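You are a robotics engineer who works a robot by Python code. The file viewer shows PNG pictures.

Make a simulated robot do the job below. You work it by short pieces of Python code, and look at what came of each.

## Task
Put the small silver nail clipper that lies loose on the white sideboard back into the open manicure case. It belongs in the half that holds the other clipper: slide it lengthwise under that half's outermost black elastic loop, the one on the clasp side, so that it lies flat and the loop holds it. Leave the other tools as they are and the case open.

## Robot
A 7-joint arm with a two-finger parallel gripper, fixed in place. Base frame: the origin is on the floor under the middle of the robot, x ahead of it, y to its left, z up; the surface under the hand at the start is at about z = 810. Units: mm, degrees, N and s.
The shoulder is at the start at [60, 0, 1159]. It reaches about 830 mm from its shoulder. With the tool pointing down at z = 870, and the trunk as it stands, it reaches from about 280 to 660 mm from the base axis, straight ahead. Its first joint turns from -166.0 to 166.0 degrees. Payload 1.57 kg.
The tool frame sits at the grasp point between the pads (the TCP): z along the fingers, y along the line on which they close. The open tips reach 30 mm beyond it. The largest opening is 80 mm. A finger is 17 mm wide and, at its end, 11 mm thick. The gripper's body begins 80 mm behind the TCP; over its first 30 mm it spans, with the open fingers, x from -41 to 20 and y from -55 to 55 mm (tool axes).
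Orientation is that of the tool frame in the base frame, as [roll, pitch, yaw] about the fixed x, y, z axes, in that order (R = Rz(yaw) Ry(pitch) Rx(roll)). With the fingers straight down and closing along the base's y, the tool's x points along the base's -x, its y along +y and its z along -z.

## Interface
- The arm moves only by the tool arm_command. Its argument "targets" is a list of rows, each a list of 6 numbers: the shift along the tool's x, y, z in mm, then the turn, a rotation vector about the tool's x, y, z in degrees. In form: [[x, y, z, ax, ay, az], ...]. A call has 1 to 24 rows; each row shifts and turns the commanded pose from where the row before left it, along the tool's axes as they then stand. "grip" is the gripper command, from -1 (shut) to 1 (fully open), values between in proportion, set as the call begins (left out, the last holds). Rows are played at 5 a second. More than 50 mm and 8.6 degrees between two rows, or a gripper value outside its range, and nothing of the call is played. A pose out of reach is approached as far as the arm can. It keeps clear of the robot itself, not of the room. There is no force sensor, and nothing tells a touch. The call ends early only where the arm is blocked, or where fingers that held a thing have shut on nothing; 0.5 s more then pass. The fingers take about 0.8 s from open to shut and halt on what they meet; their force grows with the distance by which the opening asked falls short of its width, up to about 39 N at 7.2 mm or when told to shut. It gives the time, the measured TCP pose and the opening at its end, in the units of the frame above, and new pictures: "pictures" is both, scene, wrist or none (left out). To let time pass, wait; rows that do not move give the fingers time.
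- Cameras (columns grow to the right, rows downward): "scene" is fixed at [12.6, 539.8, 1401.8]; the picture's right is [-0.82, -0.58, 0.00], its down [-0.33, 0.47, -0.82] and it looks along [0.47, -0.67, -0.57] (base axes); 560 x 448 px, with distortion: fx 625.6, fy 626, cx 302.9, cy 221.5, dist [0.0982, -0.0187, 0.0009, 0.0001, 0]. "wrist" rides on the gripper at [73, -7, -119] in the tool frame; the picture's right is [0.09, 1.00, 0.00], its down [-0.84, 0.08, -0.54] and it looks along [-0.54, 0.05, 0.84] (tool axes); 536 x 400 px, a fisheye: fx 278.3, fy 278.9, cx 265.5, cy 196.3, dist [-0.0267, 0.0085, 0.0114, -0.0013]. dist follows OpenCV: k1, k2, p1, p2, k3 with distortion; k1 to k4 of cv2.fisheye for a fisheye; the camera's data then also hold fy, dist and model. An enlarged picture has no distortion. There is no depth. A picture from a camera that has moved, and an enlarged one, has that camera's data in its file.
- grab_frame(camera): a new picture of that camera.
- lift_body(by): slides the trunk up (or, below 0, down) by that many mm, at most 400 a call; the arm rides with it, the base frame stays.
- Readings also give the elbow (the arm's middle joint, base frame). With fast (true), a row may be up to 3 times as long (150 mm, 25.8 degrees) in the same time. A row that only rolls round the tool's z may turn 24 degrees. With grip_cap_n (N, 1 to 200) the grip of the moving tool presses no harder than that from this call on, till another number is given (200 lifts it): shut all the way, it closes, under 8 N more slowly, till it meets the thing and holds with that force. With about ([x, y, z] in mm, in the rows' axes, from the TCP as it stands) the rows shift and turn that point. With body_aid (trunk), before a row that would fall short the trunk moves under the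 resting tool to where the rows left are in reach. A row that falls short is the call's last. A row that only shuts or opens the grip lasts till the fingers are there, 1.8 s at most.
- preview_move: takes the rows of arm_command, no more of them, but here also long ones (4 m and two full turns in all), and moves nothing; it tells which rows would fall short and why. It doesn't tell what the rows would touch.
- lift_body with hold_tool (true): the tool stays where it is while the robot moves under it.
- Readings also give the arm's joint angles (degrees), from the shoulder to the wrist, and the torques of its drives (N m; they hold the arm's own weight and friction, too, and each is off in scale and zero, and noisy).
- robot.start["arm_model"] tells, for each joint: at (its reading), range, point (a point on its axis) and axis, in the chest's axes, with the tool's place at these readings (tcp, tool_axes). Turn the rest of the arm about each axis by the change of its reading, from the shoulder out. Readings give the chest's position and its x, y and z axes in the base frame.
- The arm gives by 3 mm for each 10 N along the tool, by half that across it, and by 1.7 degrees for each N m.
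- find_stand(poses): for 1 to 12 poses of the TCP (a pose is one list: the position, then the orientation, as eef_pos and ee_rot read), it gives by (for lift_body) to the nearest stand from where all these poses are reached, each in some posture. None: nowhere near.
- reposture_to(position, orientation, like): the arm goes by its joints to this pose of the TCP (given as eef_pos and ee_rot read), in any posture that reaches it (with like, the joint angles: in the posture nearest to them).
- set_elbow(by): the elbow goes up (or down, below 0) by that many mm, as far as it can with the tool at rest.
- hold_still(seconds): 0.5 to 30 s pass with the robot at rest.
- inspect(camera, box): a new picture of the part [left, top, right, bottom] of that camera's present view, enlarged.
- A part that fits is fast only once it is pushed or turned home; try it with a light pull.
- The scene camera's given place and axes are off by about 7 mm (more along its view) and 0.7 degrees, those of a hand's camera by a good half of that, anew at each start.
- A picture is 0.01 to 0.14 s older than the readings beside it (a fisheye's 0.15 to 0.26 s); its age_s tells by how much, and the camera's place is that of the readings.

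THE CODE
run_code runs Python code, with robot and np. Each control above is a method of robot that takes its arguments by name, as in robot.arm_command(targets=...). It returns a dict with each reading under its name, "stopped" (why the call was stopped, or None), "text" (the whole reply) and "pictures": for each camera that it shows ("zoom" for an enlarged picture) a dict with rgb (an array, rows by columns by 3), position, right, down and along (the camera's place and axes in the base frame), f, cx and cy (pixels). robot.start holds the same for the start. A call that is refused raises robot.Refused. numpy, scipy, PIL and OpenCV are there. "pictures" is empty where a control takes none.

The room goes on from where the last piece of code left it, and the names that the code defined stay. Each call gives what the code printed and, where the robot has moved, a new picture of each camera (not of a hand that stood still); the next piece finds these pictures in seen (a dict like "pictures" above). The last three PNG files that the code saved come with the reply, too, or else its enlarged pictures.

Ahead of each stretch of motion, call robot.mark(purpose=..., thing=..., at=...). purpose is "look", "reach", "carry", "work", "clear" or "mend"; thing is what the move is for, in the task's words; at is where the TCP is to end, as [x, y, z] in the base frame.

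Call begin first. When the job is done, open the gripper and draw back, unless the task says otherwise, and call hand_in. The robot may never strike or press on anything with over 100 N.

Request:
begin()

```text
The code runs in /workdir/runs/start0.
time: 0.0
eef_pos: [480.3, -117.0, 1072.4]
ee_rot: [-180.0, 0.0, 180.0]
finger_gap: 80.0
joint angles: [58.8, 89.8, -64.8, 92.4, 90.9, -115.2, 33.7]
joint torques: [-0.72, 14.65, 7.06, -0.26, -0.14, -0.02, 0.05]
elbow: [238.7, -244.8, 1169.4]
trunk travel left (down, up): [-534.0, 456.0]
chest position: [1.1, -0.2, 1158.9]
chest axes: [[1.0, -0.0002, 0.0], [0.0002, 1.0, 0.0], [0.0, 0.0, 1.0]]
at 0 s; pictures: scene, wrist
```

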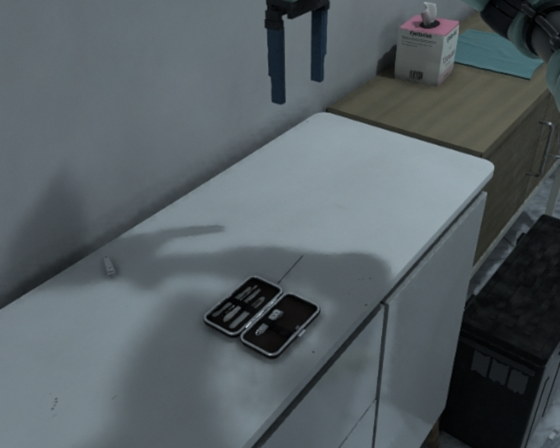

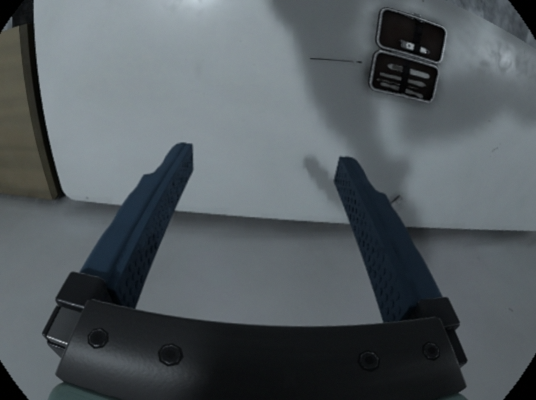

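```python
import pprint
print({k:v for k,v in robot.start.items() if k not in('pictures',)})
from PIL import Image
for k,p in robot.start['pictures'].items():
    print(k,{a:b for a,b in p.items() if a!='rgb'})
z1=robot.inspect(camera='scene',box=[195,262,330,370])
z2=robot.inspect(camera='scene',box=[75,240,145,296])
z3=robot.inspect(camera='wrist',box=[340,0,480,110])
print(z1['text'])
for i,z in enumerate((z1,z2,z3)):
    p=z['pictures']['zoom']; print({a:b for a,b in p.items() if a!='rgb'},p['rgb'].shape)
```

```text
{'stopped': None, 'text': 'time: 0.0\neef_pos: [480.3, -117.0, 1072.4]\nee_rot: [-180.0, 0.0, 180.0]\nfinger_gap: 80.0\njoint angles: [58.8, 89.8, -64.8, 92.4, 90.9, -115.2, 33.7]\njoint torques: [-0.72, 14.65, 7.06, -0.26, -0.14, -0.02, 0.05]\nelbow: [238.7, -244.8, 1169.4]\ntrunk travel left (down, up): [-534.0, 456.0]\nchest position: [1.1, -0.2, 1158.9]\nchest axes: [[1.0, -0.0002, 0.0], [0.0002, 1.0, 0.0], [0.0, 0.0, 1.0]]', 'time': 0.0, 'eef_pos': [480.3, -117.0, 1072.4], 'ee_rot': [-180.0, 0.0, 180.0], 'finger_gap': 80.0, 'joint angles': [58.8, 89.8, -64.8, 92.4, 90.9, -115.2, 33.7], 'joint torques': [-0.72, 14.65, 7.06, -0.26, -0.14, -0.02, 0.05], 'elbow': [238.7, -244.8, 1169.4], 'trunk travel left (down, up)': [-534.0, 456.0], 'chest position': [1.1, -0.2, 1158.9], 'chest axes': [[1.0, -0.0002, 0.0], [0.0002, 1.0, 0.0], [0.0, 0.0, 1.0]], 'arm_model': {'at': [58.83, 89.8, -64.82, 92.4, 90.91, -115.17, 33.73], 'range': [[-164.0, 164.0], [-66.0, 124.0], [-147.0, 147.0], [2.0, 147.0], [-164.0, 164.0], [-115.0, 115.0], [-172.0, 172.0]], 'point': [[60.0, 0.0, 90.0], [60.0, 0.0, 0.0], [106.6, -77.0, -0.3], [238.7, -242.6, 11.8], [327.6, -219.6, 53.1], [481.1, -117.1, 139.8], [481.1, -117.1, 69.8]], 'axis': [[0.0, 0.0, -1.0], [-0.8557, -0.5175, 0.0],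 [0.5175, -0.8557, -0.0034], [-0.3624, -0.2228, 0.905], [0.7528, 0.5026, 0.4252], [0.5552, -0.8317, 0.0], [0.0, -0.0001, -1.0]], 'slides': [False, False, False, False, False, False, False], 'tcp': [481.1, -117.1, -85.2], 'tool_axes': [[-1.0, 0.0, 0.0], [0.0, 1.0, -0.0001], [0.0, -0.0001, -1.0]]}}
scene {'position': array([  12.6,  539.8, 1401.8]), 'right': array([-0.8158, -0.5784,  0.    ]), 'down': array([-0.33  ,  0.4654, -0.8213]), 'along': array([ 0.475 , -0.67  , -0.5705]), 'f': 625.6, 'cx': 302.9, 'cy': 221.5, 'fy': 626.0, 'dist': array([ 0.0982, -0.0187,  0.0009,  0.0001,  0.    ]), 'model': 'radial', 'age_s': 0.026}
wrist {'position': array([ 407.3, -123.9, 1193.3]), 'right': array([-9.290e-02,  9.957e-01, -8.000e-04]), 'down': array([0.8363, 0.0785, 0.5425]), 'along': array([ 0.5402,  0.0497, -0.84  ]), 'f': 278.3, 'cx': 265.5, 'cy': 196.3, 'fy': 278.9, 'dist': array([-0.0267,  0.0085,  0.0114, -0.0013]), 'model': 'fisheye', 'age_s': 0.187}
4.16 times; it has an f, cx and cy of its own
{'position': array([  12.6,  539.8, 1401.8]), 'right': array([-0.8158, -0.5784,  0.    ]), 'down': array([-0.33  ,  0.4654, -0.8213]), 'along': array([ 0.475 , -0.67  , -0.5705]), 'f': 2600.7, 'cx': 447.3, 'cy': -167.8, 'age_s': 0.026} (445, 560, 3)
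{'position': array([  12.6,  539.8, 1401.8]), 'right': array([-0.8158, -0.5784,  0.    ]), 'down': array([-0.33  ,  0.4654, -0.8213]), 'along': array([ 0.475 , -0.67  , -0.5705]), 'f': 5007.7, 'cx': 1808.2, 'cy': -145.7, 'age_s': 0.026} (445, 560, 3)
{'position': array([ 407.3, -123.9, 1193.3]), 'right': array([-9.290e-02,  9.957e-01, -8.000e-04]), 'down': array([0.8363, 0.0785, 0.5425]), 'along': array([ 0.5402,  0.0497, -0.84  ]), 'f': 535.1, 'cx': -152.7, 'cy': 670.3, 'age_s': 0.187} (536, 536, 3)
at 0 s; pictures: 002_zoom.png, 003_zoom.png, 004_zoom.png
```

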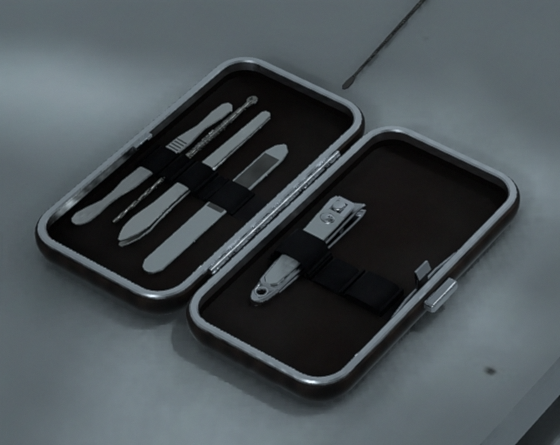

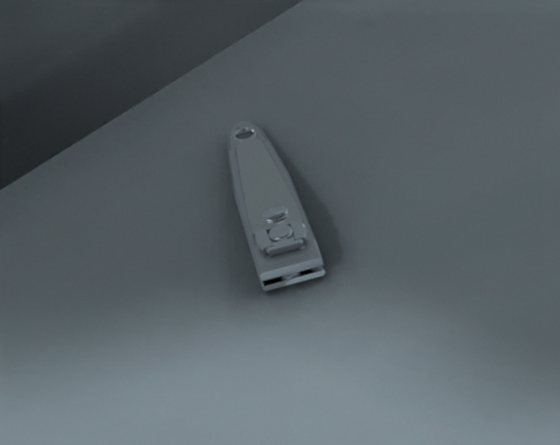

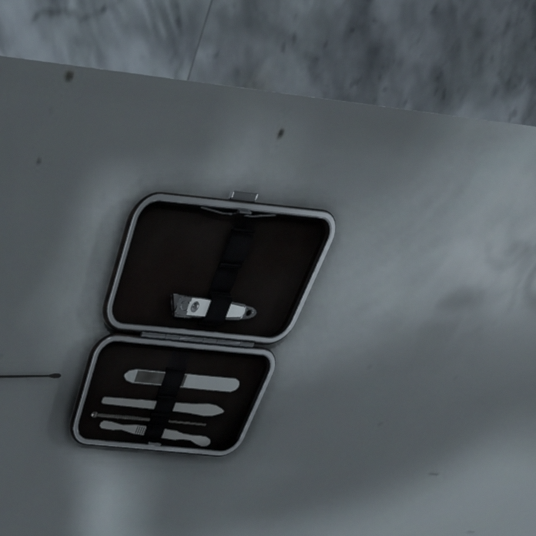

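```python
import cv2
from scipy.spatial.transform import Rotation as Rot
def ray(p,u,v):
    if p.get('model')=='fisheye':
        K=np.array([[p['f'],0,p['cx']],[0,p['fy'],p['cy']],[0,0,1]])
        x,y=cv2.fisheye.undistortPoints(np.array([[[u,v]]],float),K,np.array(p['dist']))[0,0]
    elif p.get('model')=='radial':
        K=np.array([[p['f'],0,p['cx']],[0,p['fy'],p['cy']],[0,0,1]])
        x,y=cv2.undistortPoints(np.array([[[u,v]]],float),K,np.array(p['dist']))[0,0]
    else:
        x=(u-p['cx'])/p['f']; y=(v-p['cy'])/p['f']
    d=np.array(p['right'])*x+np.array(p['down'])*y+np.array(p['along'])
    return np.array(p['position'],float),d/np.linalg.norm(d)
def onz(p,u,v,z):
    o,d=ray(p,u,v); return o+d*(z-o[2])/d[2]
def tri(*obs):
    A=np.zeros((3,3));b=np.zeros(3);rs=[]
    for p,u,v in obs:
        o,d=ray(p,u,v);M=np.eye(3)-np.outer(d,d);A+=M;b+=M@o;rs.append((o,M))
    x=np.linalg.solve(A,b)
    return x,[round(float(np.linalg.norm(M@(x-o))),2) for o,M in rs]
def proj(p,X):
    X=np.atleast_2d(np.array(X,float))-np.array(p['position'])
    c=np.stack([X@np.array(p['right']),X@np.array(p['down']),X@np.array(p['along'])],1)
    if p.get('model')=='fisheye':
        K=np.array([[p['f'],0,p['cx']],[0,p['fy'],p['cy']],[0,0,1]])
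        return cv2.fisheye.projectPoints(c[None],np.zeros(3),np.zeros(3),K,np.array(p['dist']))[0][0]
    if p.get('model')=='radial':
        K=np.array([[p['f'],0,p['cx']],[0,p['fy'],p['cy']],[0,0,1]])
        return cv2.projectPoints(c,np.zeros(3),np.zeros(3),K,np.array(p['dist']))[0][:,0]
    return np.stack([p['cx']+p['f']*c[:,0]/c[:,2],p['cy']+p['f']*c[:,1]/c[:,2]],1)
def save(p,name,g=0.5,s=2,gain=1.0):
    im=p['rgb'] if isinstance(p,dict) else p
    im=(255*np.clip(im/255.*gain,0,1)**g).astype(np.uint8)
    im=cv2.resize(im,None,fx=s,fy=s,interpolation=cv2.INTER_CUBIC)
    Image.fromarray(im).save(name)
def zoom(cam,box):
    return robot.inspect(camera=cam,box=[int(b) for b in box])['pictures']['zoom']
np.set_printoptions(precision=2,suppress=True)
S1,S2,W1=[z['pictures']['zoom'] for z in (z1,z2,z3)]
print('hole big',tri((S1,261,291),(W1,249,313)))
print('mark end',tri((S1,347,84),(W1,58,376)))
print('spot',tri((S1,490,371),(W1,281,133)))
print('clasp',tri((S1,441,295),(W1,245,196)))
print('rivet big',tri((S1,328,216),(W1,194,307)))
for u,v in [(243,122),(262,285),(325,270)]: print(onz(S2,u,v,812))
S3=zoom('scene',[245,295,315,351]); save(S3,'a.png',0.45,2,1.4)
W3=zoom('wrist',[385,5,445,65]); save(W3,'b.png',0.45,2,1.4)
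W4=zoom('wrist',[375,180,415,220]); save(W4,'c.png',0.7,1,1.4)
```

```text
hole big (array([385.52, 103.02, 832.09]), [5.49, 5.49])
mark end (array([425.89,   6.67, 828.37]), [5.28, 5.28])
spot (array([312.86,  84.74, 827.04]), [5.52, 5.52])
clasp (array([338.53,  74.28, 835.  ]), [5.3, 5.3])
rivet big (array([386.05,  68.48, 836.68]), [5.48, 5.48])
[696.42  94.06 812.  ]
[655.18 124.56 812.  ]
[649.09 114.95 812.  ]
at 0 s; pictures: a.png, b.png, c.png
```

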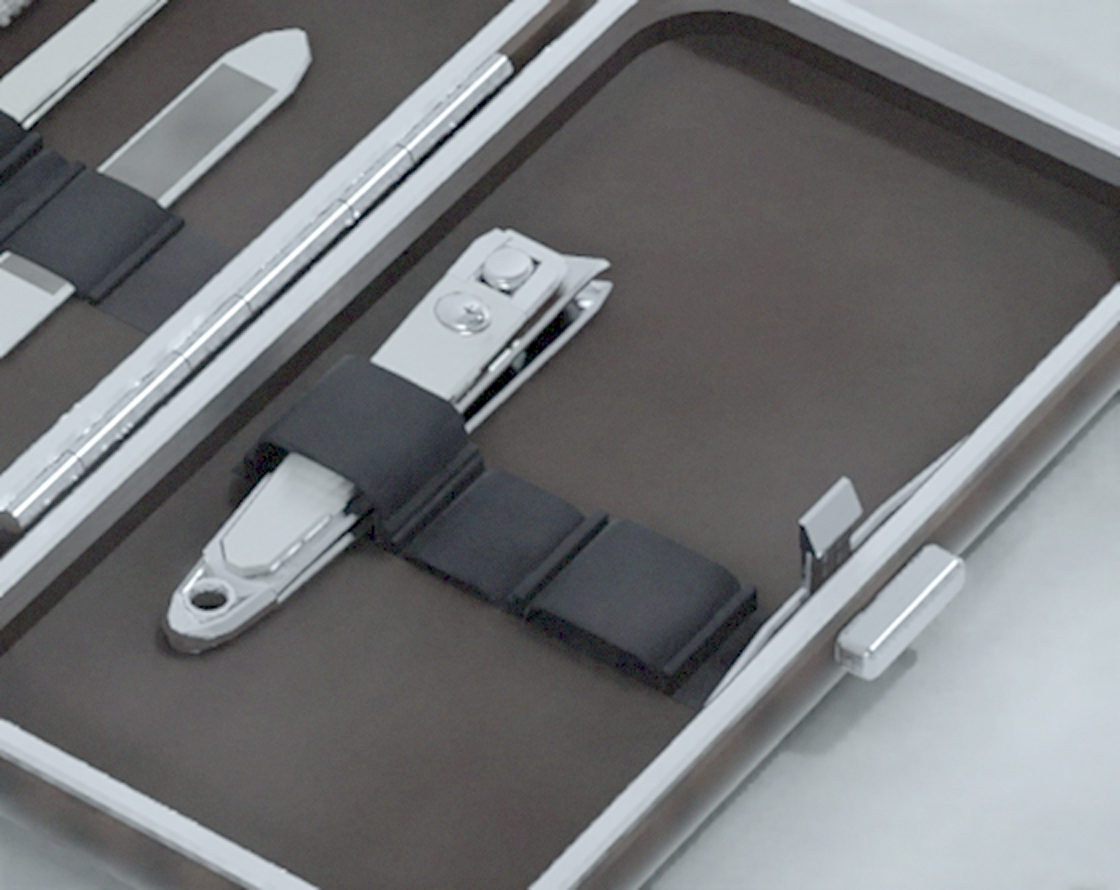

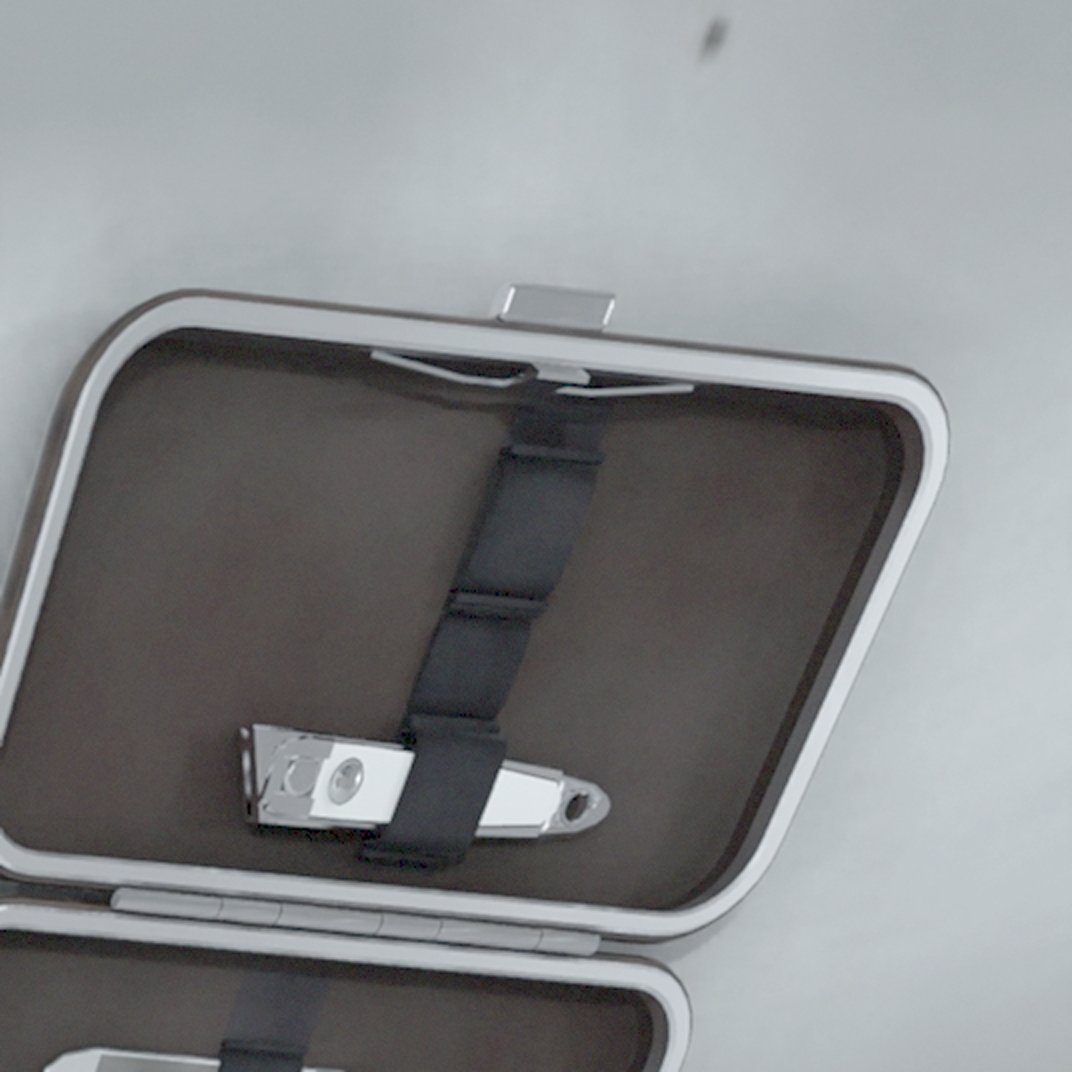

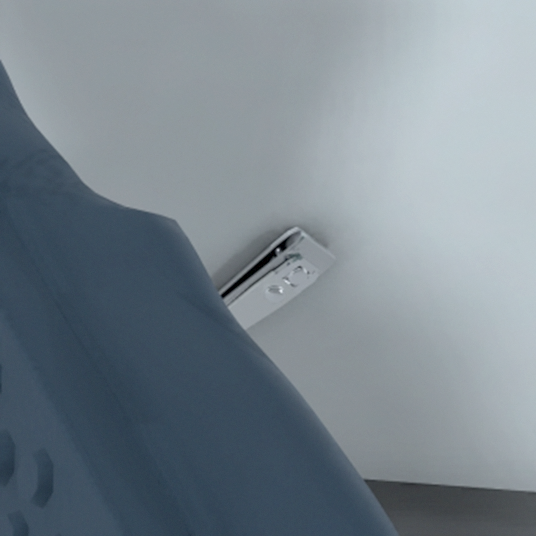

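```python
SF=zoom('scene',[255,45,345,117]); save(SF,'a.png',0.6,2,1.4)
WFa=zoom('wrist',[145,125,215,195]); save(WFa,'b.png',0.6,2,1.4)
WFb=zoom('wrist',[315,140,385,210]); save(WFb,'c.png',0.6,2,1.4)
```

```text
at 0 s; pictures: a.png, b.png, c.png
```

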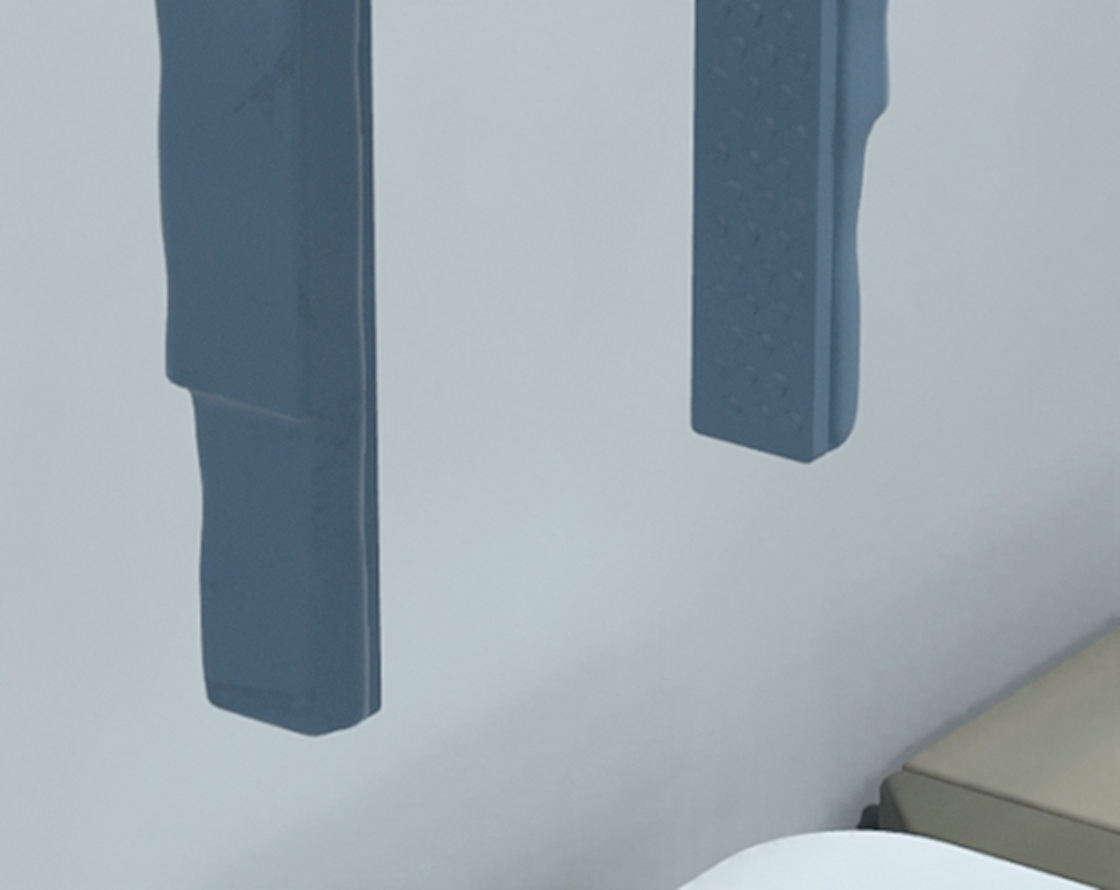

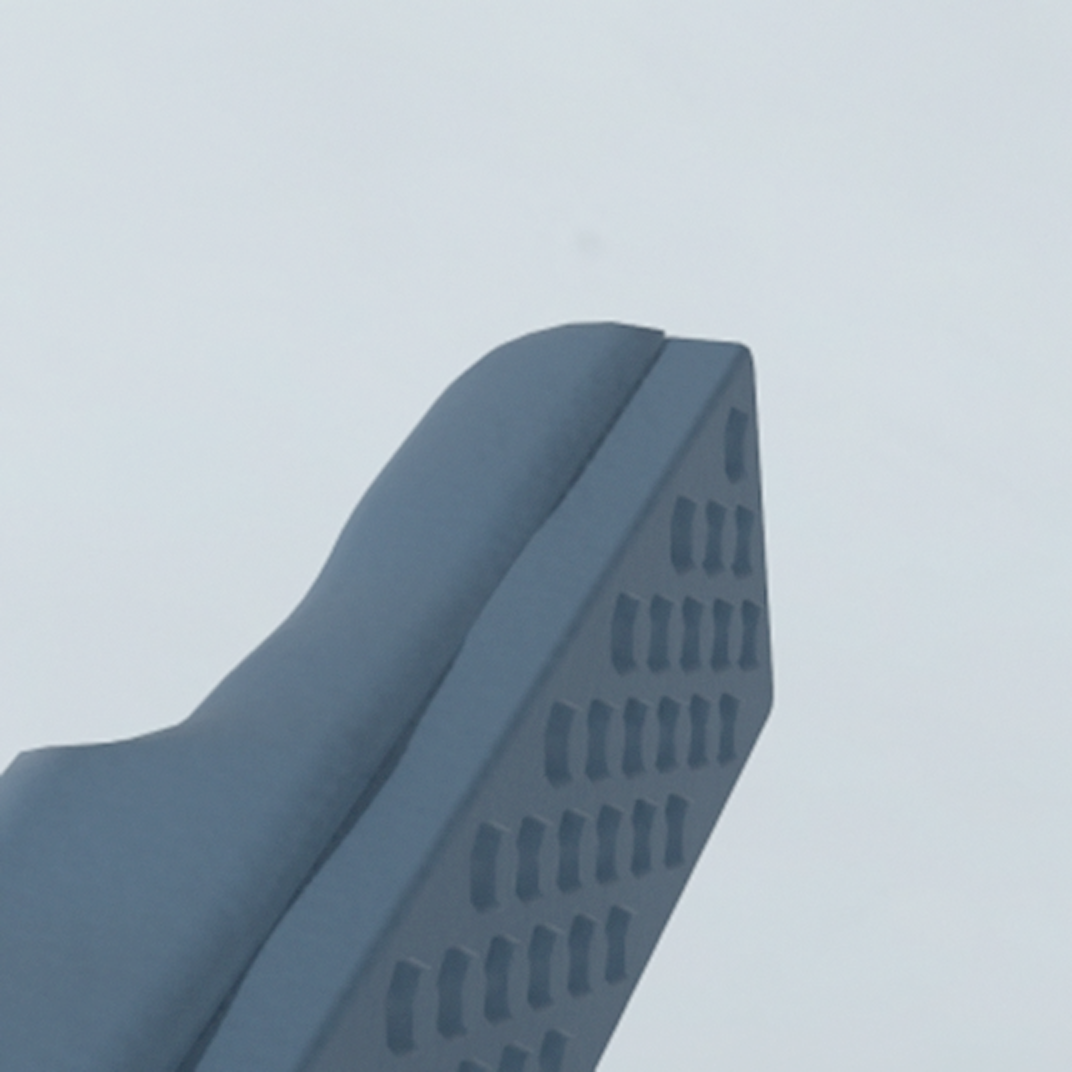

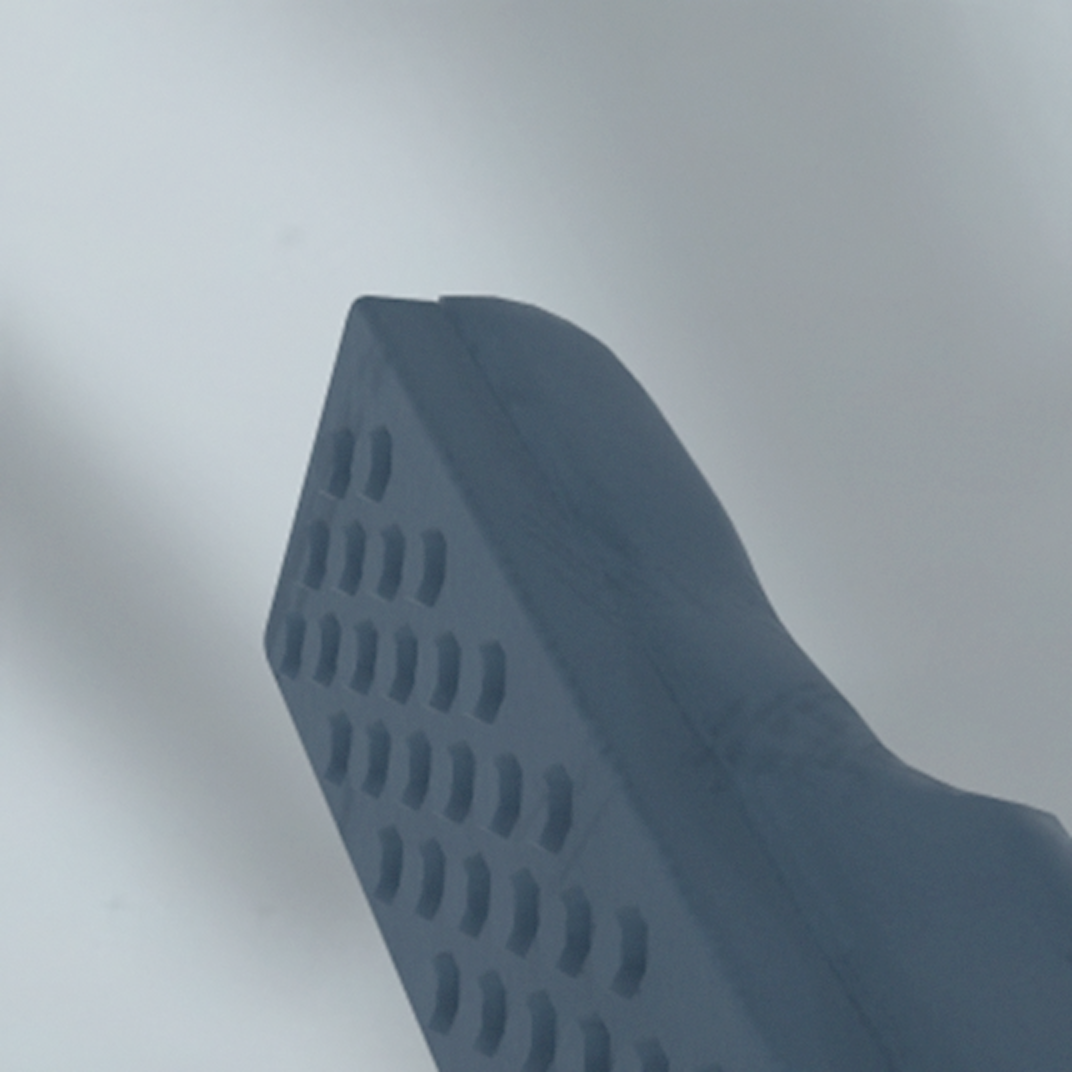

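```python
def mosaic(cam,box,f=None,tile=70):
    """stitch several enlarged pictures into one undistorted picture"""
    l,t,r,b=box
    th=tile*0.8 if cam=='scene' else tile
    nx=max(1,int(np.ceil((r-l)/(tile*0.85)))); ny=max(1,int(np.ceil((b-t)/(th*0.85))))
    Wd,Ht=(560,448) if cam=='scene' else (536,400)
    zs=[]
    for j in range(ny):
        for i in range(nx):
            cu=l+(i+.5)*(r-l)/nx; cv_=t+(j+.5)*(b-t)/ny
            cu=np.clip(cu,tile/2,Wd-tile/2); cv_=np.clip(cv_,th/2,Ht-th/2)
            zs.append(zoom(cam,[cu-tile/2,cv_-th/2,cu+tile/2,cv_+th/2]))
    z0=zoom(cam,box)
    H,W=z0['rgb'].shape[:2]
    k=f or 2.0
    out=dict(z0); out['f']=z0['f']*k; out['cx']=(z0['cx']+.5)*k-.5; out['cy']=(z0['cy']+.5)*k-.5
    W2,H2=int(W*k),int(H*k)
    img=np.zeros((H2,W2,3),np.uint8)
    for z in [z0]+zs:
        s=out['f']/z['f']
        M=np.array([[s,0,out['cx']-s*z['cx']],[0,s,out['cy']-s*z['cy']]])
        src=z['rgb'] if s>=1 else cv2.GaussianBlur(z['rgb'],(0,0),0.4/s)
        w=cv2.warpAffine(src,M,(W2,H2),flags=cv2.INTER_CUBIC,borderMode=cv2.BORDER_REPLICATE)
        m=cv2.warpAffine(np.ones(z['rgb'].shape[:2],np.uint8),M,(W2,H2),flags=cv2.INTER_NEAREST)>0
        img[m]=w[m]
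    out['rgb']=img; out['cam']=cam
    return out
def up(p,k=2,cam=None):
    o=dict(p); o['f']=p['f']*k; o['cx']=(p['cx']+.5)*k-.5; o['cy']=(p['cy']+.5)*k-.5
    o['rgb']=cv2.resize(p['rgb'],None,fx=k,fy=k,interpolation=cv2.INTER_CUBIC); o['cam']=cam
    return o
SM0=mosaic('scene',[195,248,335,362],2.5); save(SM0,'a.png',0.5,1,1.4)
WM0=mosaic('wrist',[345,0,455,105],2.5); save(WM0,'b.png',0.5,1,1.4)
SC0=up(zoom('scene',[92,252,130,282]),2,'scene'); save(SC0,'c.png',0.8,1,2)
```

```text
at 0 s; pictures: a.png, b.png, c.png
```

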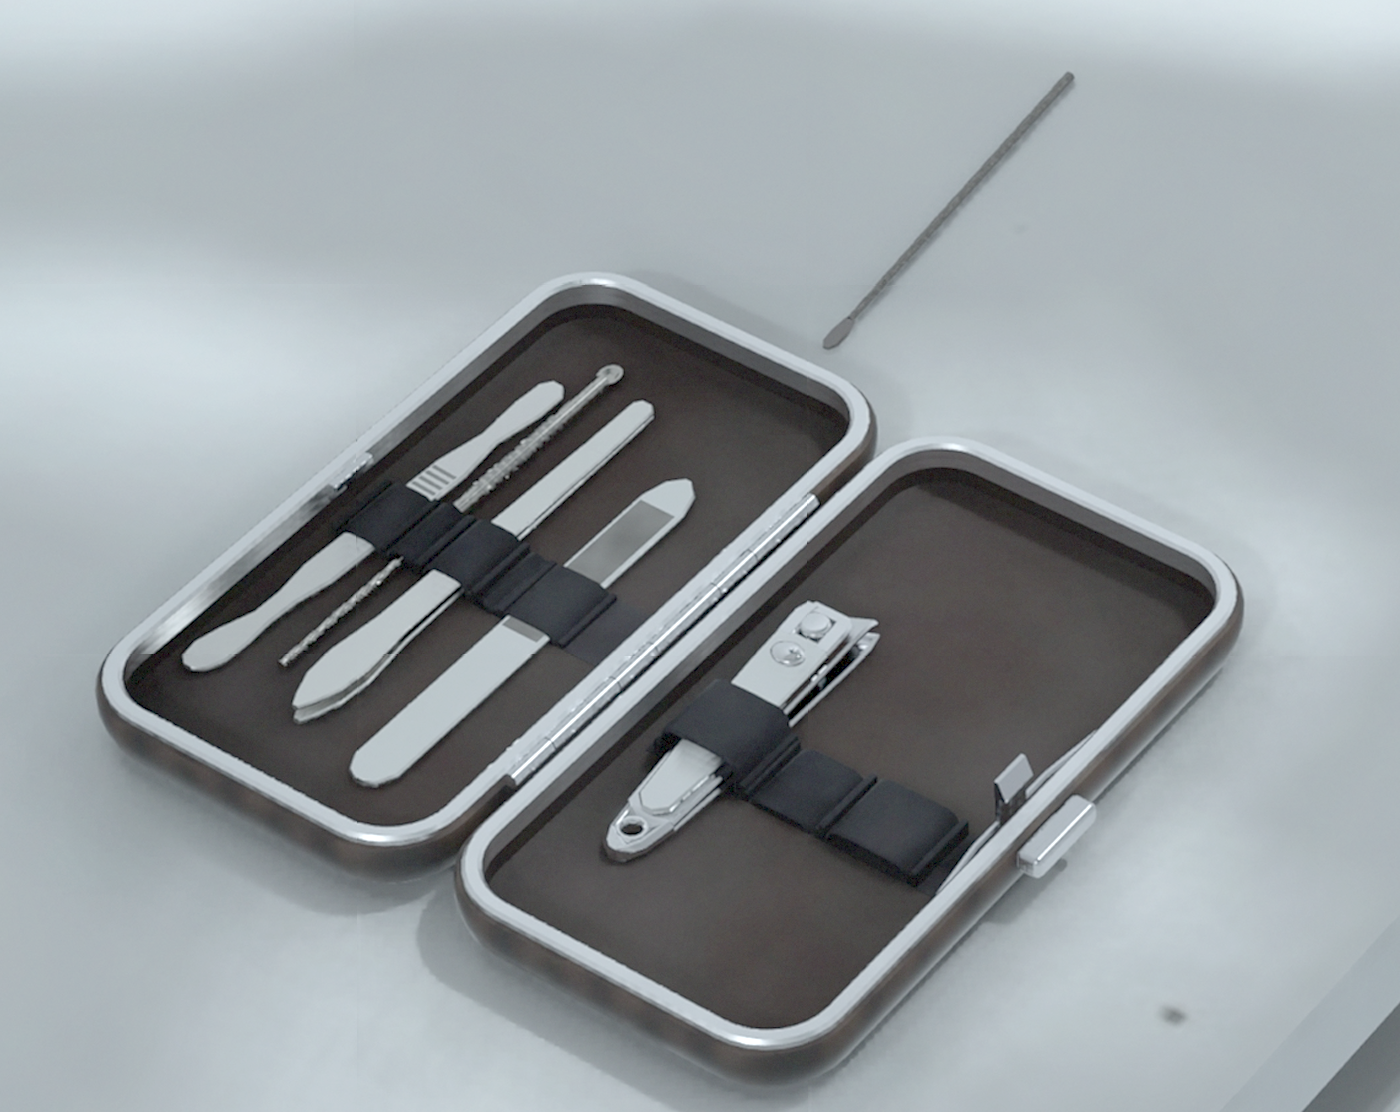

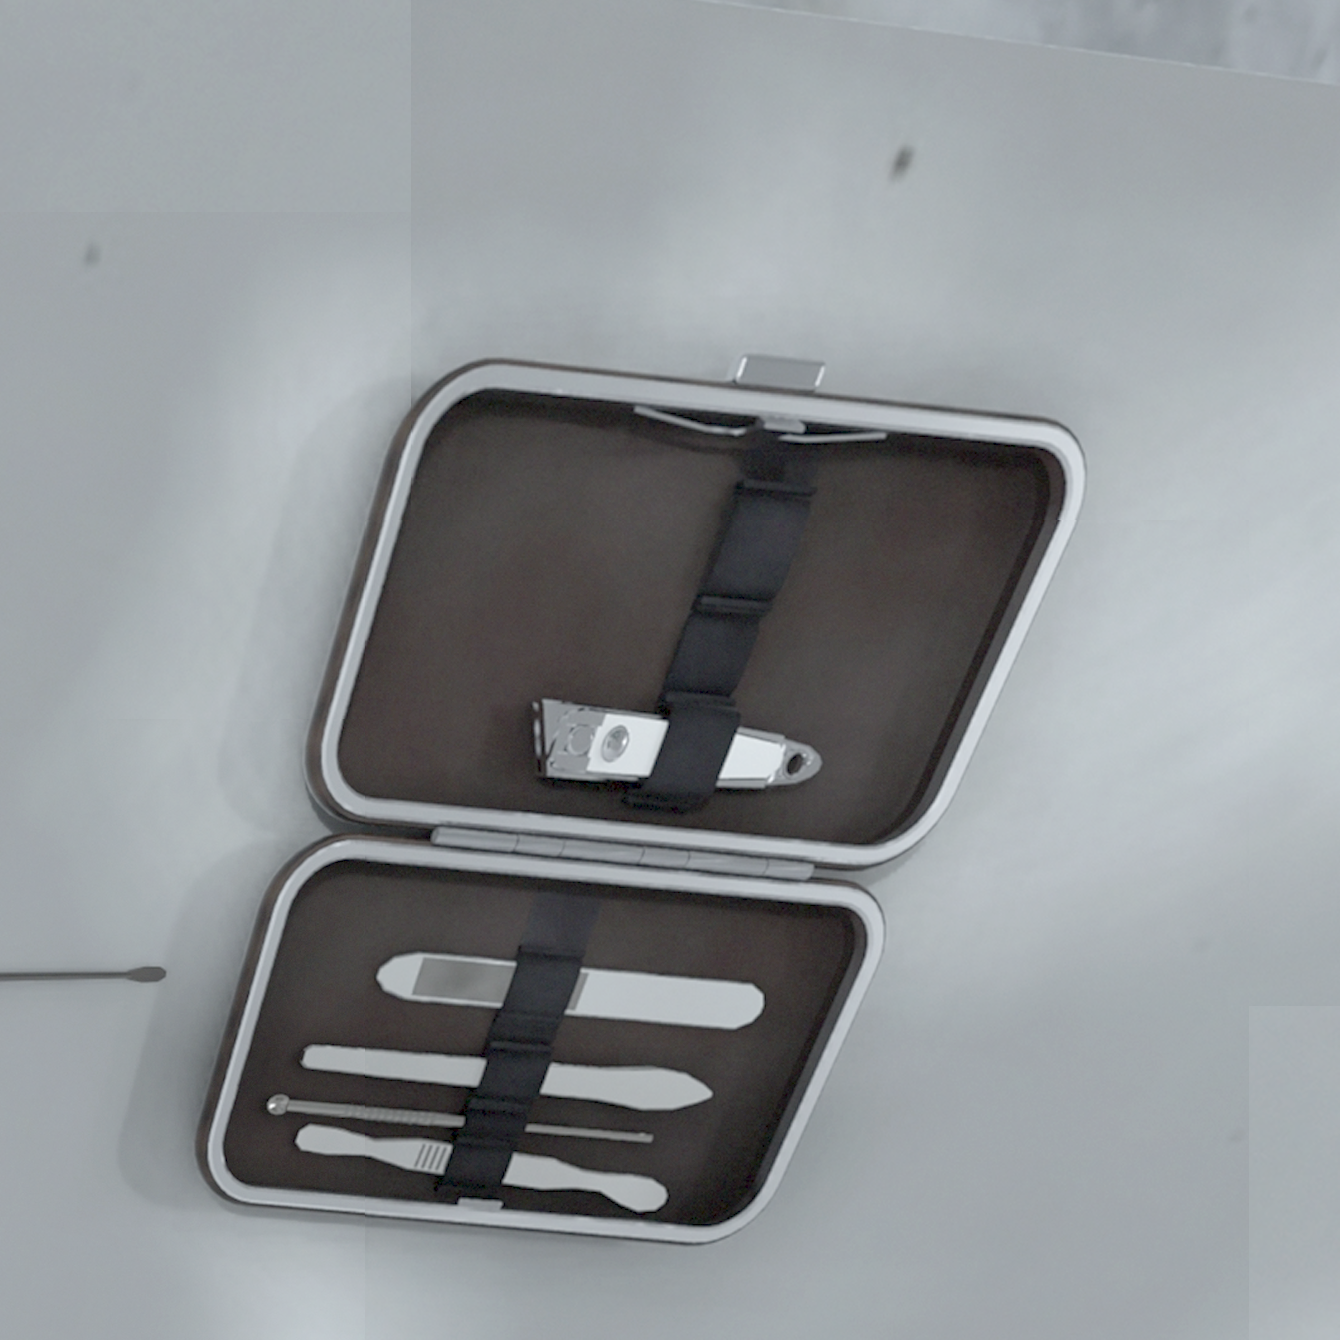

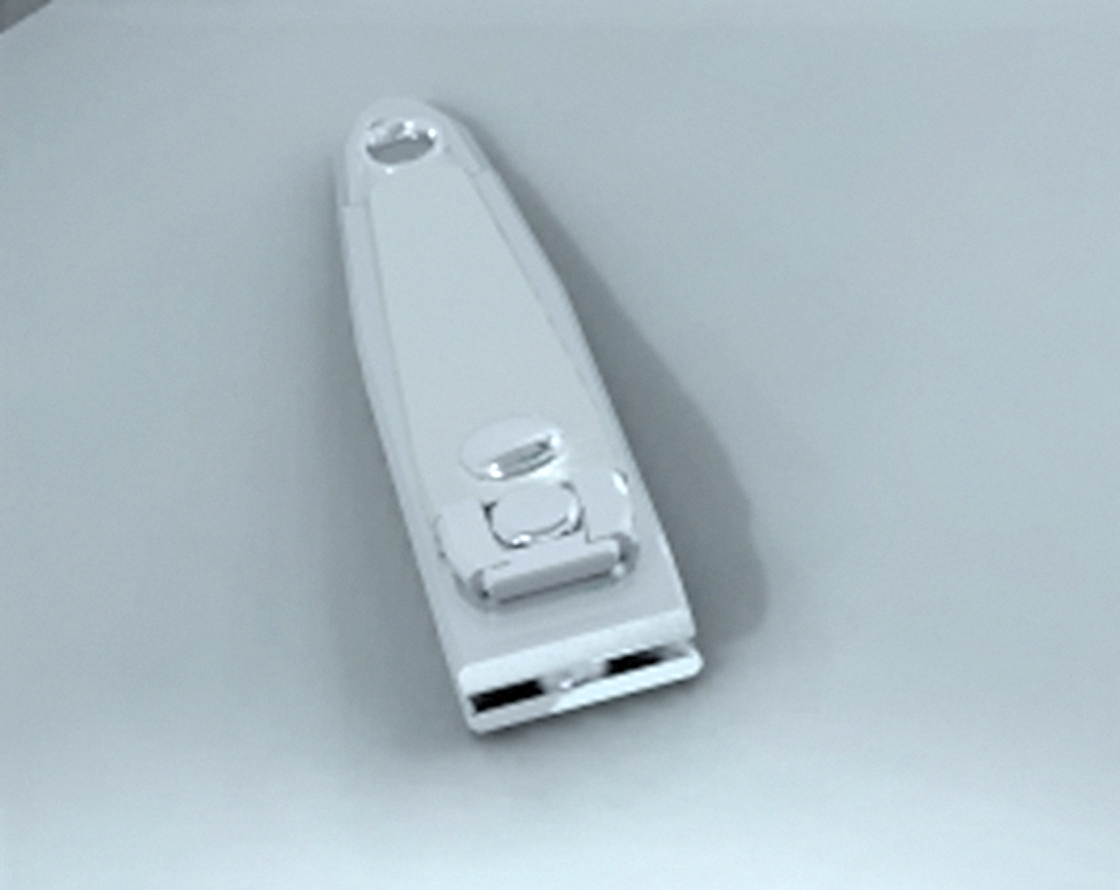

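```python
from scipy.optimize import least_squares
def RR(r): return Rot.from_euler('xyz',r['ee_rot'],degrees=True).as_matrix()
ST={0:robot.start}
pw=robot.start['pictures']['wrist']; ps=robot.start['pictures']['scene']
def camR(p):
    M=np.stack([p['right'],p['down'],p['along']],1); u,_,vt=np.linalg.svd(M); return u@vt
R0=RR(robot.start)
Wt0=R0.T@(pw['position']-np.array(robot.start['eef_pos'])); WR0=R0.T@camR(pw)
St0=np.array(ps['position']); SR0=camR(ps)
print(Wt0)
OBS=[]  # (name,cam,station,x,y,sigma_rad)
def ob(name,cam,st,p,u,v,sig=2.0):
    OBS.append((name,cam,st,(u-p['cx'])/p['f'],(v-p['cy'])/p['f'],max(sig/p['f'],2.5e-4)))
for n,a,b in [('spot',(1173,1015),(902,162)),('spoon',(838,333),(148,974)),('ball',(610,375),(277,1105)),('cur',(283,661),(651,1138)),
 ('bhole',(631,827),(795,764)),('bdim',(787,653),(616,742)),('bpin',(816,622),(579,739)),('f1',(641,501),(414,997)),('f2',(673,517),(423,958)),
 ('f3',(502,625),(577,1009)),('f4',(535,642),(587,972)),('h1',(813,499),(433,835)),('h2',(511,781),(812,871))]:
    ob(n,'scene',0,SM0,*a); ob(n,'wrist',0,WM0,*b)
ob('sdim','scene',0,SC0,513,447,5); ob('sdim','wrist',0,W4,276,291,3)
ob('spin','scene',0,SC0,535,510,5); ob('spin','wrist',0,W4,297,276,3)
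SF2,WFa2,WFb2=up(SF),up(WFa),up(WFb)
ob('F+-','wrist',0,WFa2,752,343,5); ob('F--','wrist',0,WFa2,774,708,5)
ob('F++','wrist',0,WFb2,354,294,5); ob('F-+','wrist',0,WFb2,263,648,5)
ob('F--','scene',0,SF2,691,433,3); ob('F+-','scene',0,SF2,811,465,3); ob('F++','scene',0,SF2,381,710,3)
EXTRA=[]
def solve(verbose=True):
    global CAL
    names=sorted({o[0] for o in OBS if o[0][0]!='F'})
    sts=sorted({o[2] for o in OBS})
    def unpack(x):
        c=dict(St=St0+x[0:3],SR=Rot.from_rotvec(x[3:6]).as_matrix()@SR0,Wt=Wt0+x[6:9],WR=Rot.from_rotvec(x[9:12]).as_matrix()@WR0,w=x[12],tip=x[13],dg=x[14],fx=x[15])
        k=16; c['pose']={}
        for s in sts:
            c['pose'][s]=(np.array(ST[s]['eef_pos'])+x[k:k+3],Rot.from_rotvec(x[k+3:k+6]).as_matrix()@RR(ST[s])); k+=6
        c['P']={n:x[k+3*i:k+3*i+3] for i,n in enumerate(names)}
        return c
    def res(x,det=False):
        c=unpack(x); r=[]
        for n,cam,s,u,v,sg in OBS:
            t,R=c['pose'][s]
            if n[0]=='F':
                X=t+R@np.array([c['fx']+(1 if n[1]=='+' else -1)*c['w'],(1 if n[2]=='+' else -1)*(ST[s]['finger_gap']+c['dg'])/2,c['tip']])
            elif n[0]=='T': X=t+R@c['P'][n]
            else: X=c['P'][n]
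            q=c['SR'].T@(X-c['St']) if cam=='scene' else (R@c['WR']).T@(X-t-R@c['Wt'])
            r+=[(q[0]/q[2]-u)/sg,(q[1]/q[2]-v)/sg]
        if det: return np.array(r).reshape(-1,2)
        r+=list(x[0:3]/5)+list(x[3:6]/np.radians(.5))+list(x[6:9]/2.8)+list(x[9:12]/np.radians(.3))+[(x[12]-8)/1,(x[13]-30)/.5,x[14]/.7,x[15]/.3]
        for i,s in enumerate(sts):
            k=16+6*i; r+=list(x[k:k+3]/PS)+list(x[k+3:k+6]/np.radians(PR))
        for f in EXTRA: r+=list(np.atleast_1d(f(c)))
        return np.array(r)
    x0=np.zeros(16+6*len(sts)+3*len(names)); x0[12]=8; x0[13]=30
    for i,n in enumerate(names):
        k=16+6*len(sts)+3*i
        x0[k:k+3]=CAL['P'][n] if 'CAL' in globals() and n in CAL['P'] else ([20,0,28] if n[0]=='T' else [450,70,820])
    s=least_squares(res,x0,x_scale='jac',loss='soft_l1',f_scale=2.0)
    CAL=unpack(s.x); sd=np.sqrt(np.diag(np.linalg.pinv(s.jac.T@s.jac)))
    if verbose:
        print('cost',s.cost,'scene',s.x[:3],np.degrees(s.x[3:6]),'wrist',s.x[6:9],np.degrees(s.x[9:12]),'fing',s.x[12:16])
        for i,t in enumerate(sts): print('st',t,s.x[16+6*i:19+6*i],np.degrees(s.x[19+6*i:22+6*i]))
        for i,n in enumerate(names):
            k=16+6*len(sts)+3*i; print(n,CAL['P'][n],sd[k:k+3])
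        for o,r in zip(OBS,res(s.x,True)):
            if np.abs(r).max()>2.5: print('  big res',o[:3],r)
PS,PR=0.3,0.08
solve()
```

```text
[  73.    -6.9 -120.9]
cost 14.399597706739264 scene [-3.17 -0.73 -6.49] [ 0.34  0.45 -0.02] wrist [-5.97  0.87 12.1 ] [0.07 0.01 0.05] fing [ 8.23 29.78  1.37  0.04]
st 0 [0.01 0.   0.02] [ 0.01  0.01 -0.01]
ball [445.96  34.05 813.28] [1.3  1.28 1.74]
bdim [386.82  69.22 819.16] [1.39 1.41 1.74]
bhole [386.63 103.19 814.62] [1.45 1.56 1.81]
bpin [386.99  62.62 819.64] [1.38 1.38 1.73]
cur [444.9  105.61 813.83] [1.39 1.58 1.8 ]
f1 [426.02  52.36 813.35] [1.34 1.35 1.75]
f2 [420.27  52.04 813.08] [1.34 1.35 1.75]
f3 [425.53  82.78 813.47] [1.37 1.47 1.78]
f4 [419.88  82.42 813.1 ] [1.38 1.47 1.78]
h1 [402.19  43.52 819.69] [1.33 1.3  1.71]
h2 [401.18 110.   820.18] [1.42 1.58 1.77]
sdim [641.27 125.3  816.23] [1.86 1.79 2.1 ]
spin [636.46 128.05 816.48] [1.84 1.8  2.09]
spoon [427.36   4.8  809.93] [1.29 1.18 1.75]
spot [312.99  85.15 809.44] [1.63 1.52 1.9 ]
at 0 s; pictures: none, as the robot has not moved
```

```python
import inspect as _i
def solve(verbose=True):
    global CAL
    names=sorted({o[0] for o in OBS if o[0][0]!='F'})
    sts=sorted({o[2] for o in OBS})
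    def unpack(x):
        c=dict(St=St0+SR0@x[0:3],SR=Rot.from_rotvec(x[3:6]).as_matrix()@SR0,Wt=Wt0+WR0@x[6:9],WR=Rot.from_rotvec(x[9:12]).as_matrix()@WR0,w=x[12],tip=x[13],dg=x[14],fx=x[15])
        k=16; c['pose']={}
        for s in sts:
            c['pose'][s]=(np.array(ST[s]['eef_pos'])+x[k:k+3],Rot.from_rotvec(x[k+3:k+6]).as_matrix()@RR(ST[s])); k+=6
        c['P']={n:x[k+3*i:k+3*i+3] for i,n in enumerate(names)}
        return c
    def res(x,det=False):
        c=unpack(x); r=[]
        for n,cam,s,u,v,sg in OBS:
            t,R=c['pose'][s]
            if n[0]=='F':
                X=t+R@np.array([c['fx']+(1 if n[1]=='+' else -1)*c['w'],(1 if n[2]=='+' else -1)*(ST[s]['finger_gap']+c['dg'])/2,c['tip']])
            elif n[0]=='T': X=t+R@c['P'][n]
            else: X=c['P'][n]
            q=c['SR'].T@(X-c['St']) if cam=='scene' else (R@c['WR']).T@(X-t-R@c['Wt'])
            r+=[(q[0]/q[2]-u)/sg,(q[1]/q[2]-v)/sg]
        if det: return np.array(r).reshape(-1,2)
        r+=list(x[0:3]/[5,5,15])+list(x[3:6]/np.radians(.5))+list(x[6:9]/[2.8,2.8,10])+list(x[9:12]/np.radians(.3))+[(x[12]-8)/1,(x[13]-30)/.5,x[14]/.7,x[15]/.3]
        for i,s in enumerate(sts):
            k=16+6*i; r+=list(x[k:k+3]/PS)+list(x[k+3:k+6]/np.radians(PR))
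        for f in EXTRA: r+=list(np.atleast_1d(f(c)))
        return np.array(r)
    x0=np.zeros(16+6*len(sts)+3*len(names)); x0[12]=8; x0[13]=30
    for i,n in enumerate(names):
        k=16+6*len(sts)+3*i
        x0[k:k+3]=CAL['P'][n] if n in CAL['P'] else ([20,0,28] if n[0]=='T' else [450,70,820])
    s=least_squares(res,x0,x_scale='jac')
    s=least_squares(res,s.x,x_scale='jac',loss='soft_l1',f_scale=2.0,max_nfev=30)
    CAL=unpack(s.x); sd=np.sqrt(np.diag(np.linalg.pinv(s.jac.T@s.jac)))
    if verbose:
        print('cost',s.cost,'scene',s.x[:3],np.degrees(s.x[3:6]),'wrist',s.x[6:9],np.degrees(s.x[9:12]),'fing',s.x[12:16])
        for i,t in enumerate(sts): print('st',t,s.x[16+6*i:19+6*i],np.degrees(s.x[19+6*i:22+6*i]))
        for i,n in enumerate(names):
            k=16+6*len(sts)+3*i; print(n,CAL['P'][n],sd[k:k+3])
        for o,r in zip(OBS,res(s.x,True)):
            if np.abs(r).max()>2.5: print('  big res',o[:3],r)
solve()
def pose(st):
    if isinstance(st,dict): return np.array(st['eef_pos']),RR(st)
    return CAL['pose'][st] if st in CAL['pose'] else (np.array(ST[st]['eef_pos']),RR(ST[st]))
def fix(p,cam,st=None):
    o=dict(p)
    if cam=='scene': t,R=CAL['St'],CAL['SR']
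    else:
        tt,Rt=pose(st); t=tt+Rt@CAL['Wt']; R=Rt@CAL['WR']
    o['position']=t; o['right'],o['down'],o['along']=R[:,0],R[:,1],R[:,2]
    return o
def ortho(p,z,x0,x1,y0,y1,k=10,g=0.5,gain=1.5,grid=10):
    # picture: columns = +y, rows = +x
    ys,xs=np.meshgrid(y0+np.arange(int((y1-y0)*k))/k,x0+np.arange(int((x1-x0)*k))/k)
    uv=proj(p,np.stack([xs.ravel(),ys.ravel(),np.full(xs.size,z)],1)).astype(np.float32)
    im=cv2.remap(p['rgb'],uv[:,0].reshape(xs.shape),uv[:,1].reshape(xs.shape),cv2.INTER_CUBIC)
    im=np.ascontiguousarray((255*np.clip(im/255.*gain,0,1)**g).astype(np.uint8))
    for x in range(int(np.ceil(x0/grid))*grid,int(x1),grid):
        cv2.putText(im,str(x),(0,int((x-x0)*k)+4),0,0.45,(255,255,0),1)
        for y in range(int(np.ceil(y0/grid))*grid,int(y1),grid):
            cv2.drawMarker(im,(int(round((y-y0)*k)),int(round((x-x0)*k))),(255,60,60),cv2.MARKER_CROSS,7,1)
    for y in range(int(np.ceil(y0/grid))*grid,int(y1),grid): cv2.putText(im,str(y),(int((y-y0)*k)-10,12),0,0.45,(255,255,0),1)
    return im
s=fix(SM0,'scene'); w=fix(WM0,'wrist',0)
s3=fix(up(S3),'scene'); w3=fix(up(W3),'wrist',0)
for n,a,b in [('outer wall top -y',(755,590),(502,451)),('outer wall top +y',(668,675),(601,459)),('mid wall -y',(606,517),(451,598)),('mid wall +y',(516,598),(546,606)),('band floor +y',(700,706),(608,425))]:
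    print(n,tri((s3,*a),(w3,*b)))
Image.fromarray(ortho(w,819.5,330,410,15,140)).save('a.png')
Image.fromarray(ortho(s,819.5,330,410,15,140)).save('b.png')
Image.fromarray(ortho(fix(SC0,'scene'),812,615,700,85,150,k=12,g=.8,gain=2)).save('c.png')
```

```text
cost 6.448660781555223 scene [ 2.7   4.49 15.46] [ 0.28  0.44 -0.03] wrist [ 0.34 -1.65 15.73] [0.08 0.06 0.06] fing [ 8.11 29.9   0.28 -0.02]
st 0 [0.01 0.   0.02] [ 0.    0.   -0.01]
ball [446.33  31.83 816.54] [1.29 1.72 2.44]
bdim [388.05  66.51 822.33] [1.5  1.97 2.41]
bhole [387.86  99.98 817.84] [1.56 2.26 2.47]
bpin [388.21  60.   822.8 ] [1.49 1.91 2.4 ]
cur [445.27 102.34 817.03] [1.38 2.3  2.47]
f1 [426.68  49.87 816.6 ] [1.36 1.86 2.44]
f2 [421.01  49.56 816.34] [1.37 1.85 2.45]
f3 [426.19  79.86 816.7 ] [1.39 2.1  2.46]
f4 [420.62  79.5  816.34] [1.41 2.1  2.46]
h1 [403.2   41.17 822.86] [1.4  1.76 2.38]
h2 [402.2  106.69 823.3 ] [1.49 2.31 2.42]
sdim [638.78 121.68 819.33] [2.17 2.61 2.65]
spin [634.04 124.4  819.57] [2.13 2.63 2.64]
spoon [428.     3.   813.27] [1.31 1.51 2.47]
spot [315.29  82.23 812.79] [1.98 2.11 2.58]
outer wall top -y (array([353.75,  73.46, 816.79]), [0.06, 0.06])
outer wall top +y (array([353.46,  85.47, 817.51]), [0.02, 0.02])
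mid wall -y (array([368.15,  73.9 , 816.86]), [0.05, 0.05])
mid wall +y (array([368.01,  85.79, 817.65]), [0.14, 0.14])
band floor +y (array([350.15,  85.57, 816.12]), [0.14, 0.14])
at 0 s; pictures: a.png, b.png, c.png
```

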